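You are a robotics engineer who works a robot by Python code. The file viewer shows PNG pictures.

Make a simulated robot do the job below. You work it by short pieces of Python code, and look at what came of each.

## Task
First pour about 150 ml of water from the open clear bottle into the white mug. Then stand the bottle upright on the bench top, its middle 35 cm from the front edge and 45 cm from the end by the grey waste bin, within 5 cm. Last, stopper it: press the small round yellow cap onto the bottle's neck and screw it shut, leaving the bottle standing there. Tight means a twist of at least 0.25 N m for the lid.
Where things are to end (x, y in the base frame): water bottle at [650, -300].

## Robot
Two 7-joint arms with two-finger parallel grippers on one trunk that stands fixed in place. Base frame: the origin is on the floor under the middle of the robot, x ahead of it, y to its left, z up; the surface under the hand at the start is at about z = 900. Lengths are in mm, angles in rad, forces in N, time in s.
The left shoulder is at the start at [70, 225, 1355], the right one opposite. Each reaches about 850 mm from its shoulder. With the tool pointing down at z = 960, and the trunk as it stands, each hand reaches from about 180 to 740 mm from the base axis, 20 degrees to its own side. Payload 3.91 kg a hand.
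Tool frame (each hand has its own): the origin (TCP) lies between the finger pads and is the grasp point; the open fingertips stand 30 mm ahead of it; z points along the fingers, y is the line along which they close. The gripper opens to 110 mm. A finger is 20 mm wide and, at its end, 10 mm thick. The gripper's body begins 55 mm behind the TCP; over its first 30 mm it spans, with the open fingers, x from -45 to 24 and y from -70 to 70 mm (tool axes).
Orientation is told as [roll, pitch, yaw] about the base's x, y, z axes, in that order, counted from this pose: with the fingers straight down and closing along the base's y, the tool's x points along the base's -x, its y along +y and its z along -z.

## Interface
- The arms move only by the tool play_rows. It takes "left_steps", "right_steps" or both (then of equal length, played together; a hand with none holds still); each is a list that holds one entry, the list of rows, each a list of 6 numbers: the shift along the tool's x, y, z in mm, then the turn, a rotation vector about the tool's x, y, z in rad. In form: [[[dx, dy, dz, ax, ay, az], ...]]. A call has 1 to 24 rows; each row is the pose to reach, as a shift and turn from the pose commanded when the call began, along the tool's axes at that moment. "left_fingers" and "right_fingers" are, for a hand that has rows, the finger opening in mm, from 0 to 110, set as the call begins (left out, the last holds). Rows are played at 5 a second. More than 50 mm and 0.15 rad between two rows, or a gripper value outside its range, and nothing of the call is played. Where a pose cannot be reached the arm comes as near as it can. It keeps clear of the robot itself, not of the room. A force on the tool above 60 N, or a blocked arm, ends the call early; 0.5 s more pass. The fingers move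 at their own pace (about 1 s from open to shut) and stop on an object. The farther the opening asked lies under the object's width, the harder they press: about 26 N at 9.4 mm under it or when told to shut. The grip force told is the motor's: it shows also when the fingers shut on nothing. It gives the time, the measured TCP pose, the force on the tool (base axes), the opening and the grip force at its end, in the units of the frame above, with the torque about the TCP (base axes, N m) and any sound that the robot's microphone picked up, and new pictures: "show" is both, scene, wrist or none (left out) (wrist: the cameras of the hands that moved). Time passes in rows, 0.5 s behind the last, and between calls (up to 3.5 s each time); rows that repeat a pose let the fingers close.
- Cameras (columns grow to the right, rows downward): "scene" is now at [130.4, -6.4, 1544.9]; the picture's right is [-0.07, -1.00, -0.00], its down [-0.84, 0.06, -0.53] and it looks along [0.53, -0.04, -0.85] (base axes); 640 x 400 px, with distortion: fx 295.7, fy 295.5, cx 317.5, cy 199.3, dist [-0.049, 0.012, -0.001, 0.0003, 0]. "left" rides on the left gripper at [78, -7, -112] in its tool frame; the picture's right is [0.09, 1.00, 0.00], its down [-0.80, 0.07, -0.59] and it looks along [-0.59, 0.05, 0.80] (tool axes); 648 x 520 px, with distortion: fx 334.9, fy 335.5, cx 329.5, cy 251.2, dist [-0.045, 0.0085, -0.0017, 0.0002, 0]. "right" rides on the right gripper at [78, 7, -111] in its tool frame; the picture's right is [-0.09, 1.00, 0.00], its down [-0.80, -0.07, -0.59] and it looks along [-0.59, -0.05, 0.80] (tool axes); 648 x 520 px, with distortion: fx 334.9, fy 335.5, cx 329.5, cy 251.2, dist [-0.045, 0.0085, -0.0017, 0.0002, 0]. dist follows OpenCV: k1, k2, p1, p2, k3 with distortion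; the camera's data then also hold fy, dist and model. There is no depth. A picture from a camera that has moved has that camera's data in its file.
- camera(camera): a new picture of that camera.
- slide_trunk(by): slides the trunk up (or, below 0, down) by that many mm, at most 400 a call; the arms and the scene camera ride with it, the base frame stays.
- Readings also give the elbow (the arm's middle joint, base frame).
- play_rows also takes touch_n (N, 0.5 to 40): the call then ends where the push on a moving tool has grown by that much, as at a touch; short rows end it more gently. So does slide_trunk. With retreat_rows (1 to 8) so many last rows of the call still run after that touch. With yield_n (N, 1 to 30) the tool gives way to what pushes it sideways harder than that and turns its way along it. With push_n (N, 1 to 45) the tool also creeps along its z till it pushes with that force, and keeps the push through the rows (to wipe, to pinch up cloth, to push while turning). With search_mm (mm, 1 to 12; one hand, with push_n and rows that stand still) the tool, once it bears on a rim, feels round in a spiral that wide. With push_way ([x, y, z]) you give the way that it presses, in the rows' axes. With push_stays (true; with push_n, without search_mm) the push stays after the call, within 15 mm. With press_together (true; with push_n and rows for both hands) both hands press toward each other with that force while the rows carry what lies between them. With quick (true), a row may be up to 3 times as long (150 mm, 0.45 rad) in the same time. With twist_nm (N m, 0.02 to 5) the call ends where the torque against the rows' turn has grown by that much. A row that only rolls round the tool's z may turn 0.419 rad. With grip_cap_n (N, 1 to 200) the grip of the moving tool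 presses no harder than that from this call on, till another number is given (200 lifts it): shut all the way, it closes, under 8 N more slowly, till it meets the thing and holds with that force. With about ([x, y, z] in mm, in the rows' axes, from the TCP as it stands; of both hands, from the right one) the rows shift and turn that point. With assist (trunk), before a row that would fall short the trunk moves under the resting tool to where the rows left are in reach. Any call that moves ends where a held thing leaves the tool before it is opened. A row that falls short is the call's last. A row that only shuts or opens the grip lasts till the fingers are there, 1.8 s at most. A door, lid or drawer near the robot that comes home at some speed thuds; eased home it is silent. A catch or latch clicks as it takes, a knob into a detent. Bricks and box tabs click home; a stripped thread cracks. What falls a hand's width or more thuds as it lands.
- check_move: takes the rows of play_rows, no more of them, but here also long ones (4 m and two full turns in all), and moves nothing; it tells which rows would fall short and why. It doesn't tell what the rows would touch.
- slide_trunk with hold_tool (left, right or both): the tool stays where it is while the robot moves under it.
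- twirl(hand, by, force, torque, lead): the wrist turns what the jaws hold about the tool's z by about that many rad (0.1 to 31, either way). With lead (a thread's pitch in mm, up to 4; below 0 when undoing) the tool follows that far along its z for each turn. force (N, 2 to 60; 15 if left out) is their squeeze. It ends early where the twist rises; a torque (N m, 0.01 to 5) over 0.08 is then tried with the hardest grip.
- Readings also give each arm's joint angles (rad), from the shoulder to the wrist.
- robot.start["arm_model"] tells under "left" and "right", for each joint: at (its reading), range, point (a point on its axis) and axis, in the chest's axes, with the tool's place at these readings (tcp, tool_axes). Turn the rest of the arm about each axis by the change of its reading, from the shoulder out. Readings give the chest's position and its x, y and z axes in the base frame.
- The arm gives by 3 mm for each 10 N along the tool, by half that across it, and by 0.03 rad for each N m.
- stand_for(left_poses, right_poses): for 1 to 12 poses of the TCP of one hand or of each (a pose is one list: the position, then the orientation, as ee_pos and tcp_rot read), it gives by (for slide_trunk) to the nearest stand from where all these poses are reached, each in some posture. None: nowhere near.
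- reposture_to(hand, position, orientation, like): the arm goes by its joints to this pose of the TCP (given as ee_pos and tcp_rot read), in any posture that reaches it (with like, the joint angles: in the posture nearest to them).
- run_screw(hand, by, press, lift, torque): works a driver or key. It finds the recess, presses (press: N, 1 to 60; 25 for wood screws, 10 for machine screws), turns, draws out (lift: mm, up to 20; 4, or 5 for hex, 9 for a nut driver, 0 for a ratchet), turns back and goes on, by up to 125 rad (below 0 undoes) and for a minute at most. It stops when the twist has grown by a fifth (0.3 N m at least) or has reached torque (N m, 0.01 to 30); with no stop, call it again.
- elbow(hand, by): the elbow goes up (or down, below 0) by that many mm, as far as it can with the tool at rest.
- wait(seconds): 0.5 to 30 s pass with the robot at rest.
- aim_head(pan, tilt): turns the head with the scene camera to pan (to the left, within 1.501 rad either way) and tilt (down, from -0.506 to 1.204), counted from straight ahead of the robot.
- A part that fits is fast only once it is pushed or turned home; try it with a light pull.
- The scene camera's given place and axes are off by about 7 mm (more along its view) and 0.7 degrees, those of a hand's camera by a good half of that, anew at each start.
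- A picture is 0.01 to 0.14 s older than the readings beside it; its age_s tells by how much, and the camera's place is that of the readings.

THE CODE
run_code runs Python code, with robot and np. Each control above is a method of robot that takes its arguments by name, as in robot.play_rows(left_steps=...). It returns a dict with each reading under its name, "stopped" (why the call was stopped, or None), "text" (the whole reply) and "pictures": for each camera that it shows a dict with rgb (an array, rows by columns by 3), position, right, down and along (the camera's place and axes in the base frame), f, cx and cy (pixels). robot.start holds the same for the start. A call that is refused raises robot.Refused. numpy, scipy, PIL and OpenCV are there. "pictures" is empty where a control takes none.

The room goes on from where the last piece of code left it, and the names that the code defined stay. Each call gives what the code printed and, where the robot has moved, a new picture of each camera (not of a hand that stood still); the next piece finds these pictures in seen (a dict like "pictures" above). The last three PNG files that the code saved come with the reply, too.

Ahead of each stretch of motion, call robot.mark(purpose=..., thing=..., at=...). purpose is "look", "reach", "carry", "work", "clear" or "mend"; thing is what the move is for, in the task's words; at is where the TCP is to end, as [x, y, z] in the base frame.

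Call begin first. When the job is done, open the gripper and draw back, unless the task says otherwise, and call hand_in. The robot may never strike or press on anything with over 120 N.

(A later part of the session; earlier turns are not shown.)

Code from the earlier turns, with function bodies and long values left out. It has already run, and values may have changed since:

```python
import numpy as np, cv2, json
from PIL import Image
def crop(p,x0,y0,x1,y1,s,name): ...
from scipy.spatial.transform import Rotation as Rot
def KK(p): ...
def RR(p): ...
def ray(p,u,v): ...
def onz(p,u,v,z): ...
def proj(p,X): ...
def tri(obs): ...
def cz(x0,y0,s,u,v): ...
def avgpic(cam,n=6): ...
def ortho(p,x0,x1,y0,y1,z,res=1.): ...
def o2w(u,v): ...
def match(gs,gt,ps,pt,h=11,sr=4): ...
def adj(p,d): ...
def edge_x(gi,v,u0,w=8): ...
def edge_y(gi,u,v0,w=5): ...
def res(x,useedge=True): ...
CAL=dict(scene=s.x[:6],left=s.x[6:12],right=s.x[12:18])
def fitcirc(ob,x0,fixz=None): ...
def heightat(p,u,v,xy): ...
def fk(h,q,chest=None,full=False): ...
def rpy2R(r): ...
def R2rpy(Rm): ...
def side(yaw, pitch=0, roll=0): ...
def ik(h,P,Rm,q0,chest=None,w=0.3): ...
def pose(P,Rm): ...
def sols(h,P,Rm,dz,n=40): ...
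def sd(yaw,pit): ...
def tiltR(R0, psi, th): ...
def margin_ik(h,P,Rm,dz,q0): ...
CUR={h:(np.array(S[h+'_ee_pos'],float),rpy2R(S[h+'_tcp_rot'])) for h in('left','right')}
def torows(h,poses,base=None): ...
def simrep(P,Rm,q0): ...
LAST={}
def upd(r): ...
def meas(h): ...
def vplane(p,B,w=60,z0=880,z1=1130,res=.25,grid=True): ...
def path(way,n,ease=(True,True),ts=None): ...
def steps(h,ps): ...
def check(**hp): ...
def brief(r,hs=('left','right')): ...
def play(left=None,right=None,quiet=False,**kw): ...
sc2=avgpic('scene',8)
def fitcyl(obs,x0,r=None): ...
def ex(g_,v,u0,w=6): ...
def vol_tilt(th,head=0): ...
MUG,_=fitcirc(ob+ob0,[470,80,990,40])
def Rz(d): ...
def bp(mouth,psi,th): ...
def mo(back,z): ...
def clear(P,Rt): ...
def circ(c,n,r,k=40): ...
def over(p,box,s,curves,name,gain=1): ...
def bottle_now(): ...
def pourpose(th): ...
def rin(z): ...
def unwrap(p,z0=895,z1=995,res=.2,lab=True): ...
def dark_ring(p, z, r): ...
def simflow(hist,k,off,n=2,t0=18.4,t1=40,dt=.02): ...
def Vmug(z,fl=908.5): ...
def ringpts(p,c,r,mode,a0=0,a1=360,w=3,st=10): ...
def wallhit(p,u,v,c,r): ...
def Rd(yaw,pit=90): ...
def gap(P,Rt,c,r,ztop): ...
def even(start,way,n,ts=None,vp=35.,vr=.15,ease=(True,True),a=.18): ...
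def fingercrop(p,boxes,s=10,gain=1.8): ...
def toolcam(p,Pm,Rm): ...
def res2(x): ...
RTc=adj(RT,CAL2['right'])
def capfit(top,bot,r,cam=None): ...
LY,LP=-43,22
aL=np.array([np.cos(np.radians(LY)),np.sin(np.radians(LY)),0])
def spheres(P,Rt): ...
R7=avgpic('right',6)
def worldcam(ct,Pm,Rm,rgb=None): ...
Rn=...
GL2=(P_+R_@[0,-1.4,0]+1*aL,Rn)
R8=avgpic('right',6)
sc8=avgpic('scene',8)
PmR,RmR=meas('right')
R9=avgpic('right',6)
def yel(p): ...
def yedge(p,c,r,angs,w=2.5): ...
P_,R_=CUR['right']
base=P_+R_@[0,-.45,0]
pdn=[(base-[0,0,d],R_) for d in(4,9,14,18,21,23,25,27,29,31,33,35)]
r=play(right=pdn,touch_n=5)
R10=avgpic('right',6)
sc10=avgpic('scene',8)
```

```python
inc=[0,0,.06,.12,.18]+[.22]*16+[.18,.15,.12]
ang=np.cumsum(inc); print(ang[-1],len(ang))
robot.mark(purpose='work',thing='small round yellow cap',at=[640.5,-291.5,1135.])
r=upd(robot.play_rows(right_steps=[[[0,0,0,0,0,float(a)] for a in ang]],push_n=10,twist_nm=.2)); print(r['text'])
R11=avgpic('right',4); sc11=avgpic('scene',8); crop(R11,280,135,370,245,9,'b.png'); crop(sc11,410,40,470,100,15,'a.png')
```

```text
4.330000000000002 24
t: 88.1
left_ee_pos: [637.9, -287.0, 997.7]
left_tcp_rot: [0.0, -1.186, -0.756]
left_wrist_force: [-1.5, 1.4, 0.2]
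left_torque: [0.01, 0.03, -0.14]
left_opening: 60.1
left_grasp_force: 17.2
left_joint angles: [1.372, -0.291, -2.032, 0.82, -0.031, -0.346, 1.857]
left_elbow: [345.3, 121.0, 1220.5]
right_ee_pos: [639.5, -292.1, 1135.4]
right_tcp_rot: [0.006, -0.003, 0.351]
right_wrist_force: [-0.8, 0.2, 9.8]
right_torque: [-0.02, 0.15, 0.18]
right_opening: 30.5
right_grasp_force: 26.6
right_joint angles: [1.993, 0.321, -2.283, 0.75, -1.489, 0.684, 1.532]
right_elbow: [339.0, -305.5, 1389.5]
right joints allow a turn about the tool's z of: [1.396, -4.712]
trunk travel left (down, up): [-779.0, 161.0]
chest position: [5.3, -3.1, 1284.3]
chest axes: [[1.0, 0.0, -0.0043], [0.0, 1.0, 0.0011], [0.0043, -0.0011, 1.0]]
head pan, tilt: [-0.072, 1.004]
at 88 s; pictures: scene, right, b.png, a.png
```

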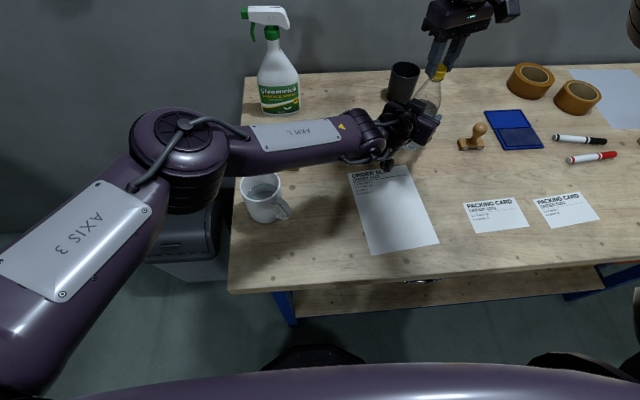

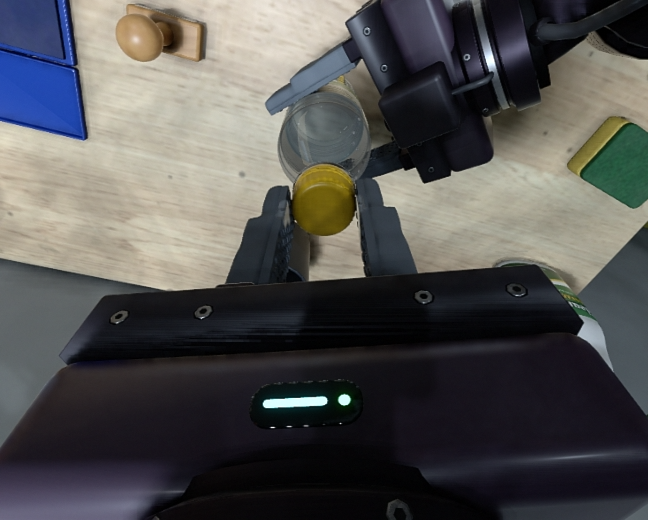

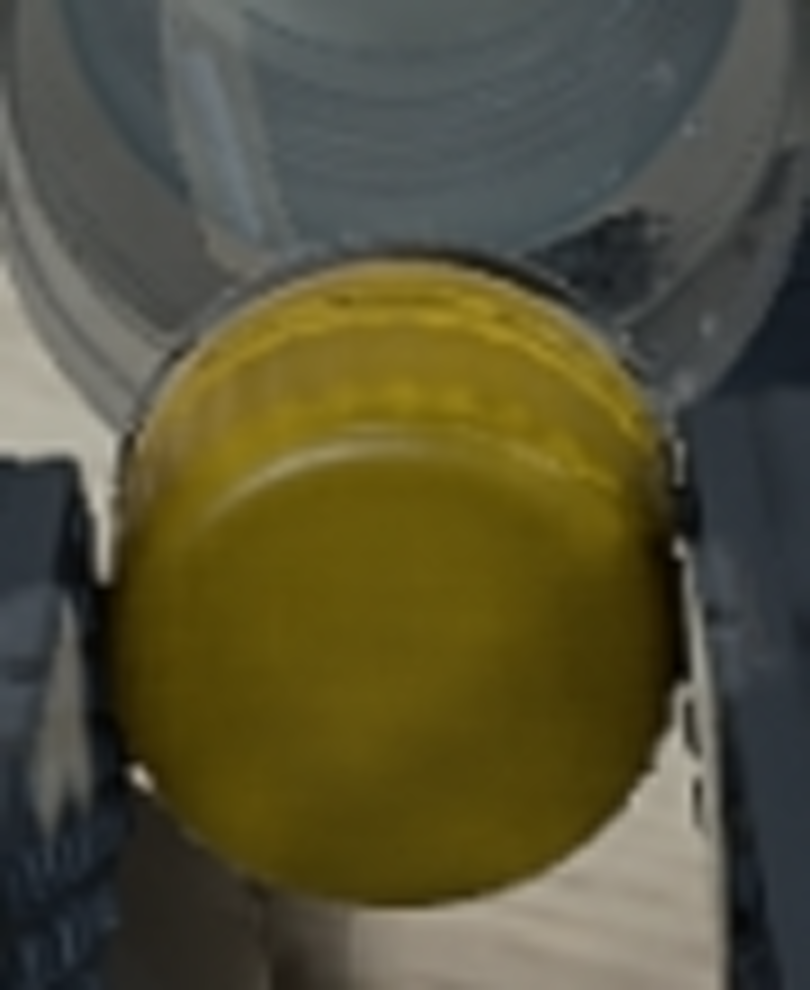

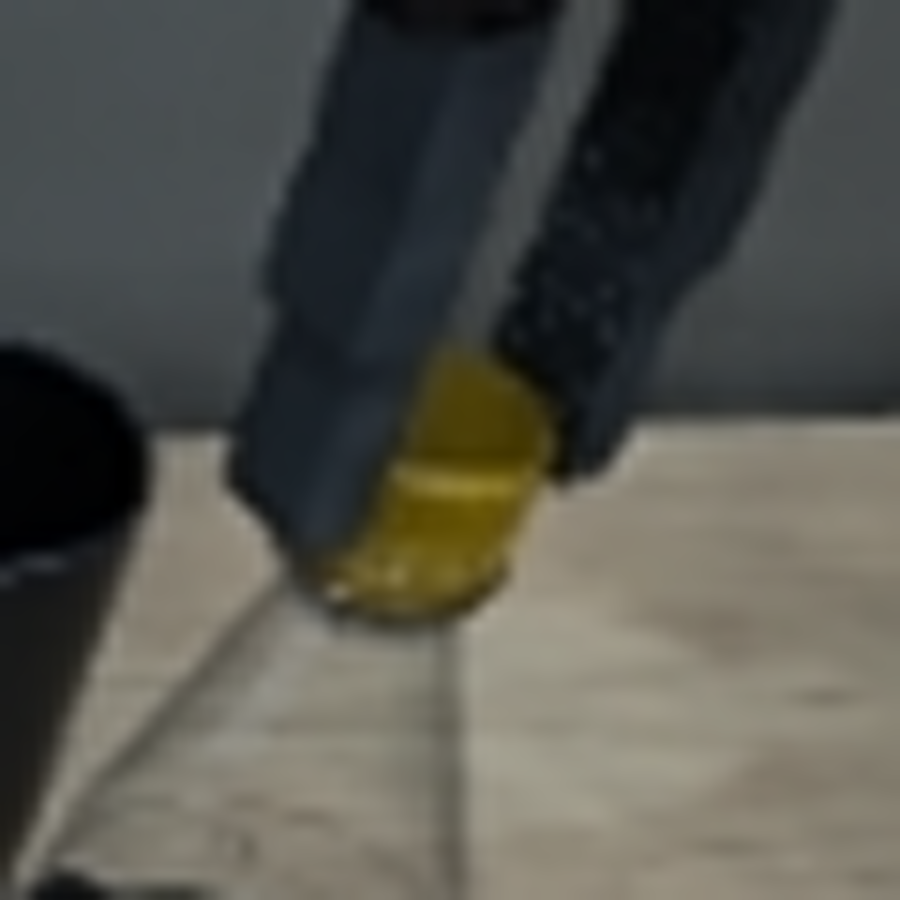

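```python
ang=.04*np.arange(1,25)
r=upd(robot.play_rows(right_steps=[[[0,0,0,0,0,float(a)] for a in ang]],push_n=10,twist_nm=.2)); print(r['text'])
```

```text
t: 90.3
left_ee_pos: [638.3, -288.8, 998.1]
left_tcp_rot: [-0.007, -1.187, -0.755]
left_wrist_force: [0.6, 0.2, 1.0]
left_torque: [-0.01, 0.07, -0.01]
left_opening: 60.1
left_grasp_force: 17.4
left_joint angles: [1.374, -0.286, -2.03, 0.826, -0.028, -0.339, 1.855]
left_elbow: [347.3, 120.1, 1221.4]
right_ee_pos: [641.3, -291.3, 1137.3]
right_tcp_rot: [0.007, 0.0, 0.156]
right_wrist_force: [-1.6, -0.5, -0.5]
right_torque: [-0.05, 0.0, 0.01]
right_opening: 30.5
right_grasp_force: 25.7
right_joint angles: [2.0, 0.311, -2.307, 0.749, -1.482, 0.707, 1.733]
right_elbow: [337.7, -302.0, 1392.5]
right joints allow a turn about the tool's z of: [1.222, -4.887]
trunk travel left (down, up): [-779.0, 161.0]
chest position: [7.9, -2.6, 1283.4]
chest axes: [[1.0, -0.0001, -0.0053], [0.0001, 1.0, 0.0018], [0.0053, -0.0018, 1.0]]
head pan, tilt: [-0.072, 1.004]
stopped in row 6 (right hand): the torque grew by the amount asked; the commanded pose is now the measured one
at 90 s; pictures: scene, right
```

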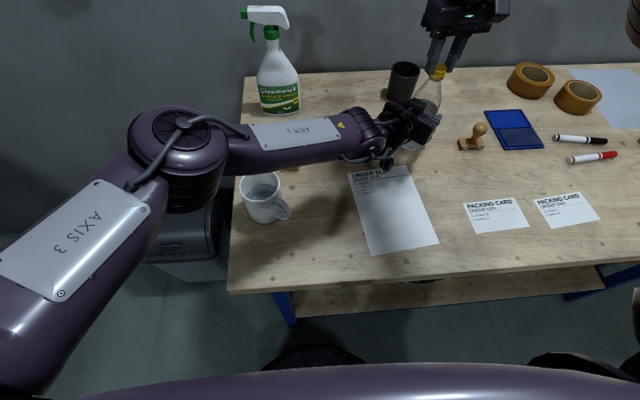

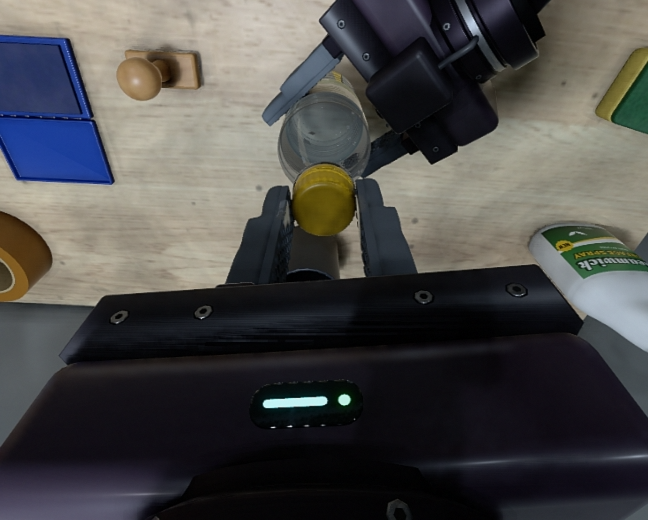

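```python
ang=.025*np.arange(1,25)
y0=LAST['right_tcp_rot'][2]
r=upd(robot.play_rows(right_steps=[[[0,0,0,0,0,float(a)] for a in ang]],push_n=8,twist_nm=.36)); print(r['text']); print('turned',y0-r['right_tcp_rot'][2])
R12=avgpic('right',4); L12=avgpic('left',4); crop(R12,280,135,370,245,9,'b.png'); Image.fromarray(L12['rgb']).save('a.png')
```

```text
t: 92.0
left_ee_pos: [638.7, -288.7, 998.1]
left_tcp_rot: [-0.01, -1.19, -0.76]
left_wrist_force: [-0.6, 0.7, 1.0]
left_torque: [-0.02, 0.06, -0.05]
left_opening: 60.1
left_grasp_force: 16.7
left_joint angles: [1.374, -0.284, -2.033, 0.822, -0.017, -0.323, 1.852]
left_elbow: [347.4, 123.1, 1216.3]
right_ee_pos: [641.4, -290.8, 1137.3]
right_tcp_rot: [0.003, -0.004, 0.1]
right_wrist_force: [-0.2, -0.6, -2.1]
right_torque: [-0.02, 0.04, 0.07]
right_opening: 30.5
right_grasp_force: 26.3
right_joint angles: [2.0, 0.319, -2.29, 0.759, -1.482, 0.686, 1.794]
right_elbow: [340.1, -307.3, 1390.8]
right joints allow a turn about the tool's z of: [1.047, -4.887]
trunk travel left (down, up): [-779.0, 161.0]
chest position: [7.7, -2.5, 1283.4]
chest axes: [[1.0, 0.0, -0.0053], [0.0, 1.0, 0.0017], [0.0053, -0.0017, 1.0]]
head pan, tilt: [-0.072, 1.004]
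stopped in row 4 (right hand): the torque grew by the amount asked; the commanded pose is now the measured one
turned 0.055999999999999994
at 92 s; pictures: scene, right, b.png, a.png
```

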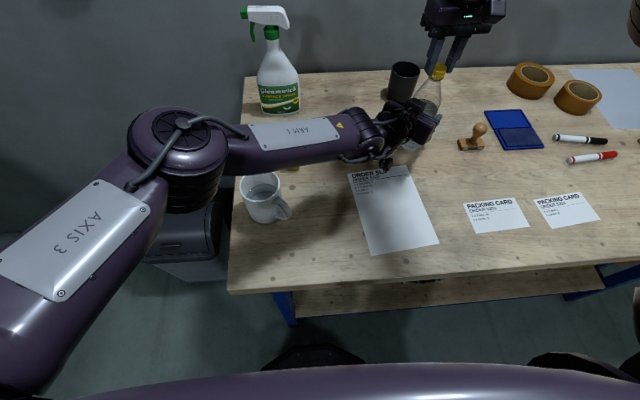

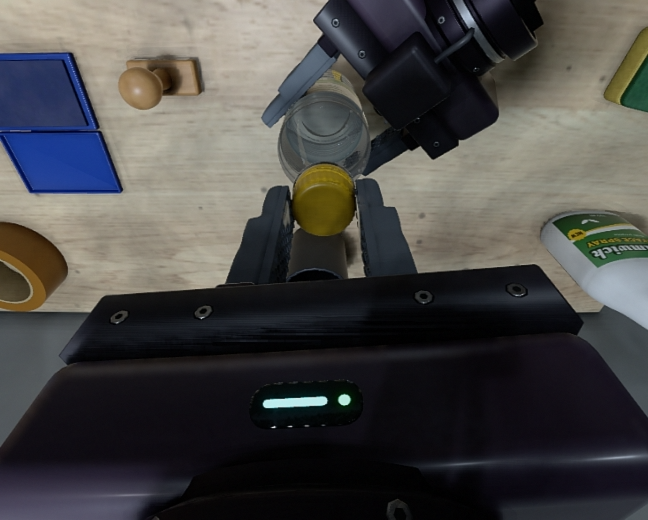

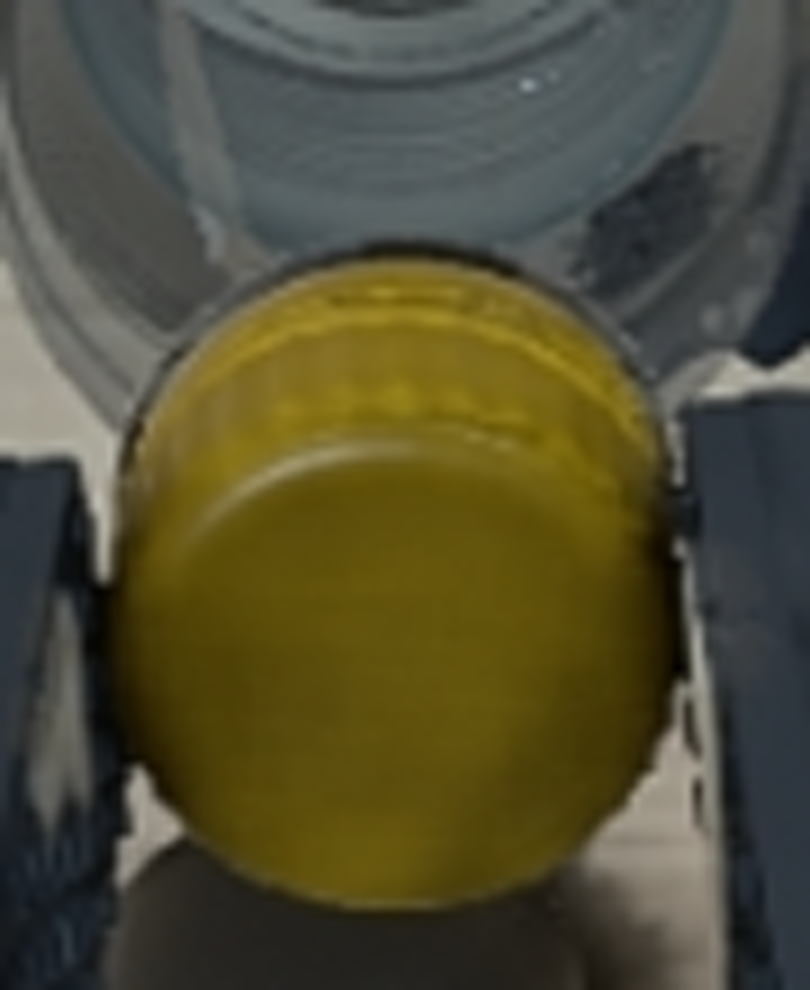

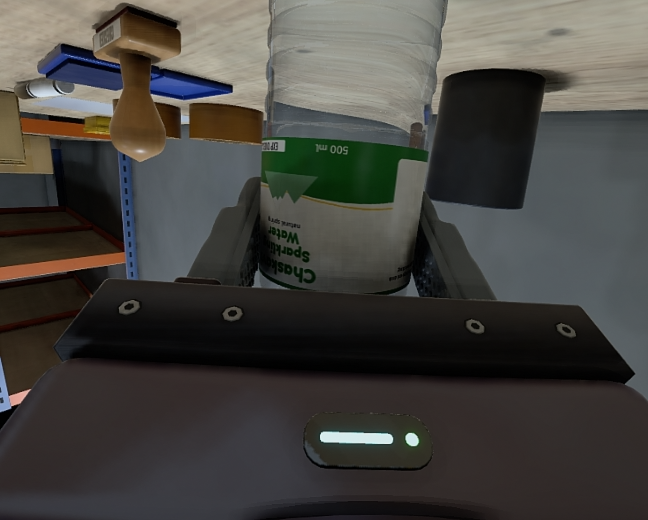

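```python
CUR['right']=meas('right'); P_,R_=CUR['right']; PL,RL=CUR['left']
wr=[CUR['right'],(P_+[-6,0,20],R_),(P_+[-45,-8,48],R_),(P_+[-110,-45,75],R_)]
wl=[CUR['left'],(PL-50*aL+[0,0,4],RL),(PL-100*aL+[0,0,22],RL),(PL-165*aL+[0,0,70],sd(LY,32))]
pr=even(CUR['right'],wr,11,a=.3); pl=even(CUR['left'],wl,11,a=.3)
check(left=pl,right=pr)
print([round(min(np.linalg.norm(a-b)-ra-rb for a,ra in spheres(*p) for b,rb in spheres(*q))) for p,q in zip(pl,pr)],[gap(*p,MUG[:2],70,994)[0] for p in pl])
txt=robot.check_move(left_steps=[torows('left',pl)],right_steps=[torows('right',pr)])['text']
assert 'every row' in txt and min(gap(*p,MUG[:2],70,994)[0] for p in pl)>25
robot.mark(purpose='clear',thing='water bottle',at=[float(a) for a in pr[-1][0]])
r=play(left=[CUR['left']]*2,right=[CUR['right']]*2,left_fingers=105,right_fingers=70)
if r['left_opening']>80 and r['right_opening']>45:
    r=play(left=pl,right=pr)
```

```text
{'left': (np.float64(20.7), 0.048), 'right': (np.float64(16.7), 0.0)} every row is in reach
[34, 49, 66, 80, 90, 92, 94, 95, 96, 98, 99] [170, 158, 142, 126, 112, 99, 87, 80, 80, 86, 88]
t 93.9 stopped None chest [7.8, -2.6, 1283.5]
  left [638.1, -288.9, 998.3] [-0.005, -1.19, -0.767] F [-0.6, -0.4, -0.4] T [0.01, -0.02, -0.01] open 105.4 0.0 q [1.374, -0.283, -2.032, 0.826, -0.021, -0.325, 1.85] el [344.5, 122.6, 1219.9]
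  right [641.4, -288.7, 1135.0] [0.002, -0.012, 0.1] F [0.9, -0.7, 0.3] T [-0.02, 0.02, 0.02] open 69.7 0.1 q [2.005, 0.337, -2.271, 0.791, -1.473, 0.661, 1.815] el [334.7, -309.6, 1393.4]
   {'left_mean force': [0.23, 0.04, 0.15], 'right_mean force': [0.0, 0.08, -0.32], "left joints allow a turn about the tool's z of": [0.524, -1.92], "right joints allow a turn about the tool's z of": [1.047, -4.887]}
t 97.3 stopped None chest [5.3, -2.3, 1284.1]
  left [518.4, -172.3, 1068.9] [0.011, -1.018, -0.782] F [-0.9, 0.3, 0.3] T [0.05, -0.02, -0.04] open 105.4 0.0 q [1.627, 0.22, -1.848, 1.768, -0.44, -0.639, 2.037] el [366.2, 272.1, 1293.4]
  right [529.7, -335.9, 1210.8] [0.002, -0.012, 0.1] F [0.5, -0.4, -0.4] T [-0.02, -0.01, 0.05] open 69.7 0.0 q [2.503, 0.642, -2.48, 1.442, -1.429, 0.714, 1.988] el [234.7, -394.5, 1473.3]
   {"left joints allow a turn about the tool's z of": [2.269, -2.618], "right joints allow a turn about the tool's z of": [1.047, -4.887]}
at 97 s; pictures: scene, right, left
```

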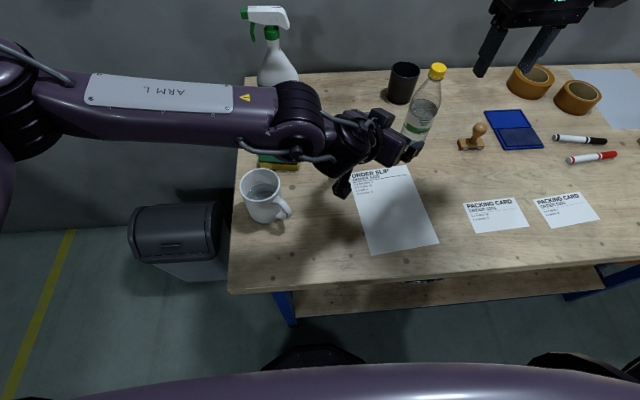

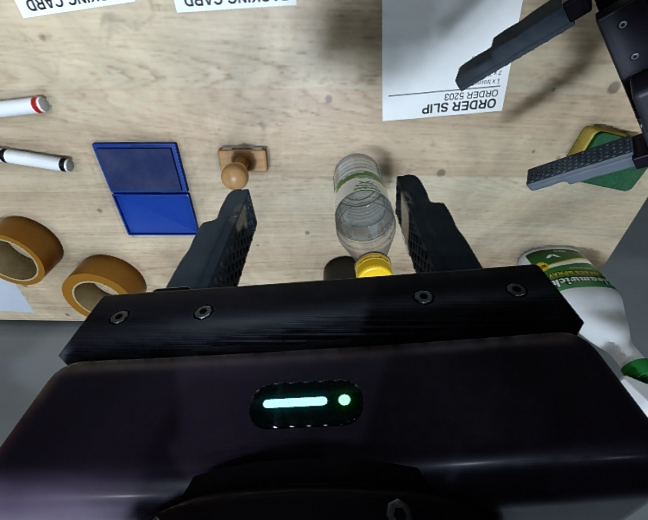

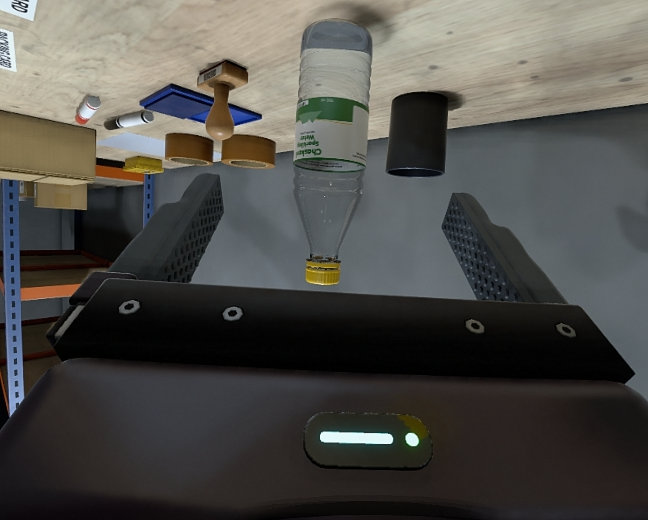

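```python
L13=avgpic('left',6); sc13=avgpic('scene',6); R13=avgpic('right',4)
s13=adj(sc13,CAL['scene']); l13=adj(L13,CAL['left'])
print('cap',tri([(s13,437.5,70),(l13,323,275)]))
Image.fromarray(cv2.resize(L13['rgb'][235:295,290:356][::-1,::-1],None,fx=13,fy=13,interpolation=cv2.INTER_CUBIC)).save('a.png')
Image.fromarray(np.vstack([cv2.resize(p['rgb'][130:270,220:460],None,fx=4,fy=4,interpolation=cv2.INTER_CUBIC) for p in(sc2,sc13)])).save('b.png')
```

```text
cap (array([ 641.28, -289.69, 1108.67]), [array([-0.47, -0.34]), array([-1.11, -0.42])])
at 97 s; pictures: a.png, b.png
```

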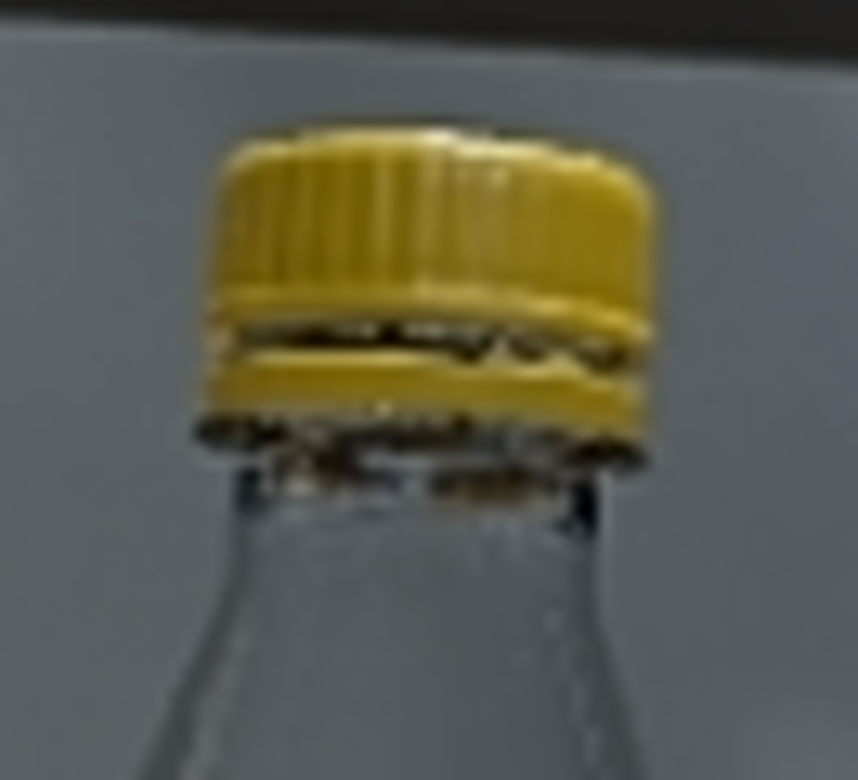

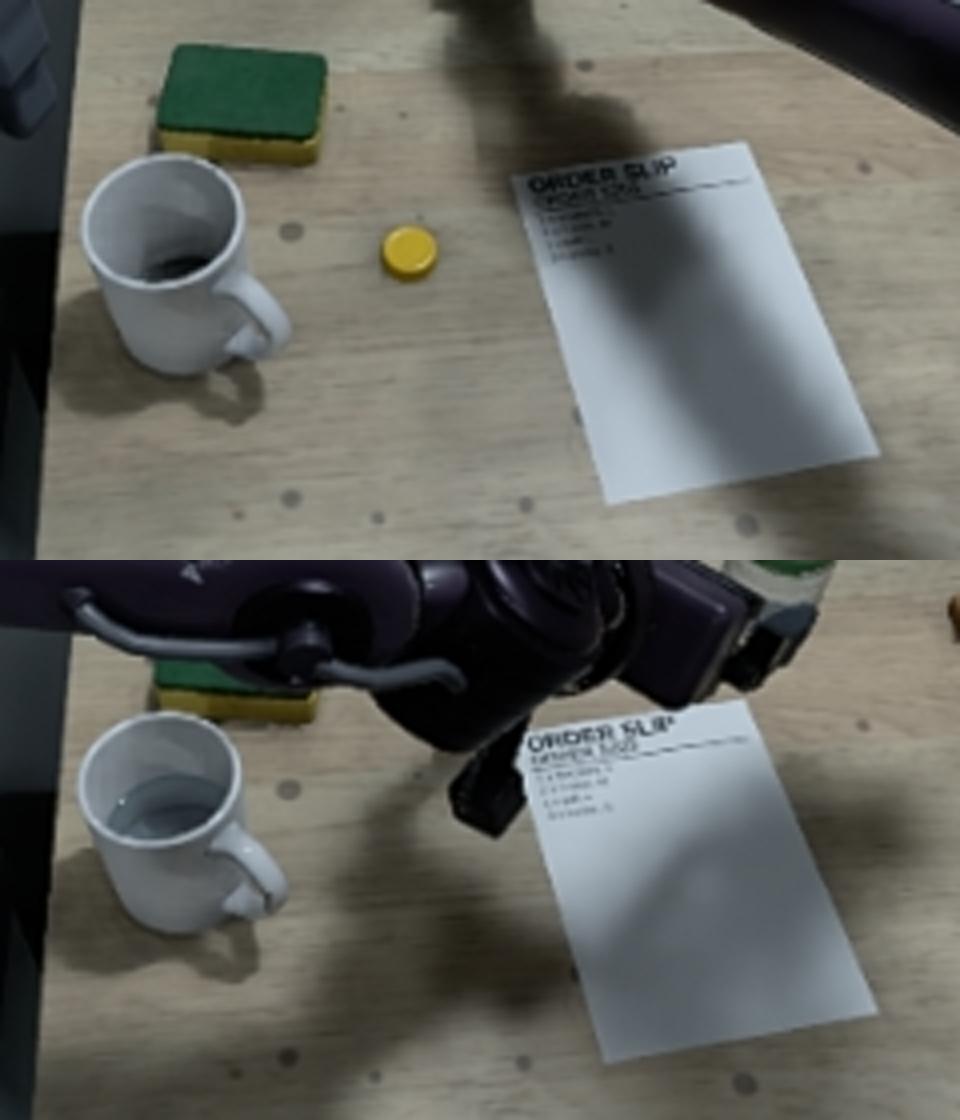

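Request:
hand_in()

```text
Handed in.
```

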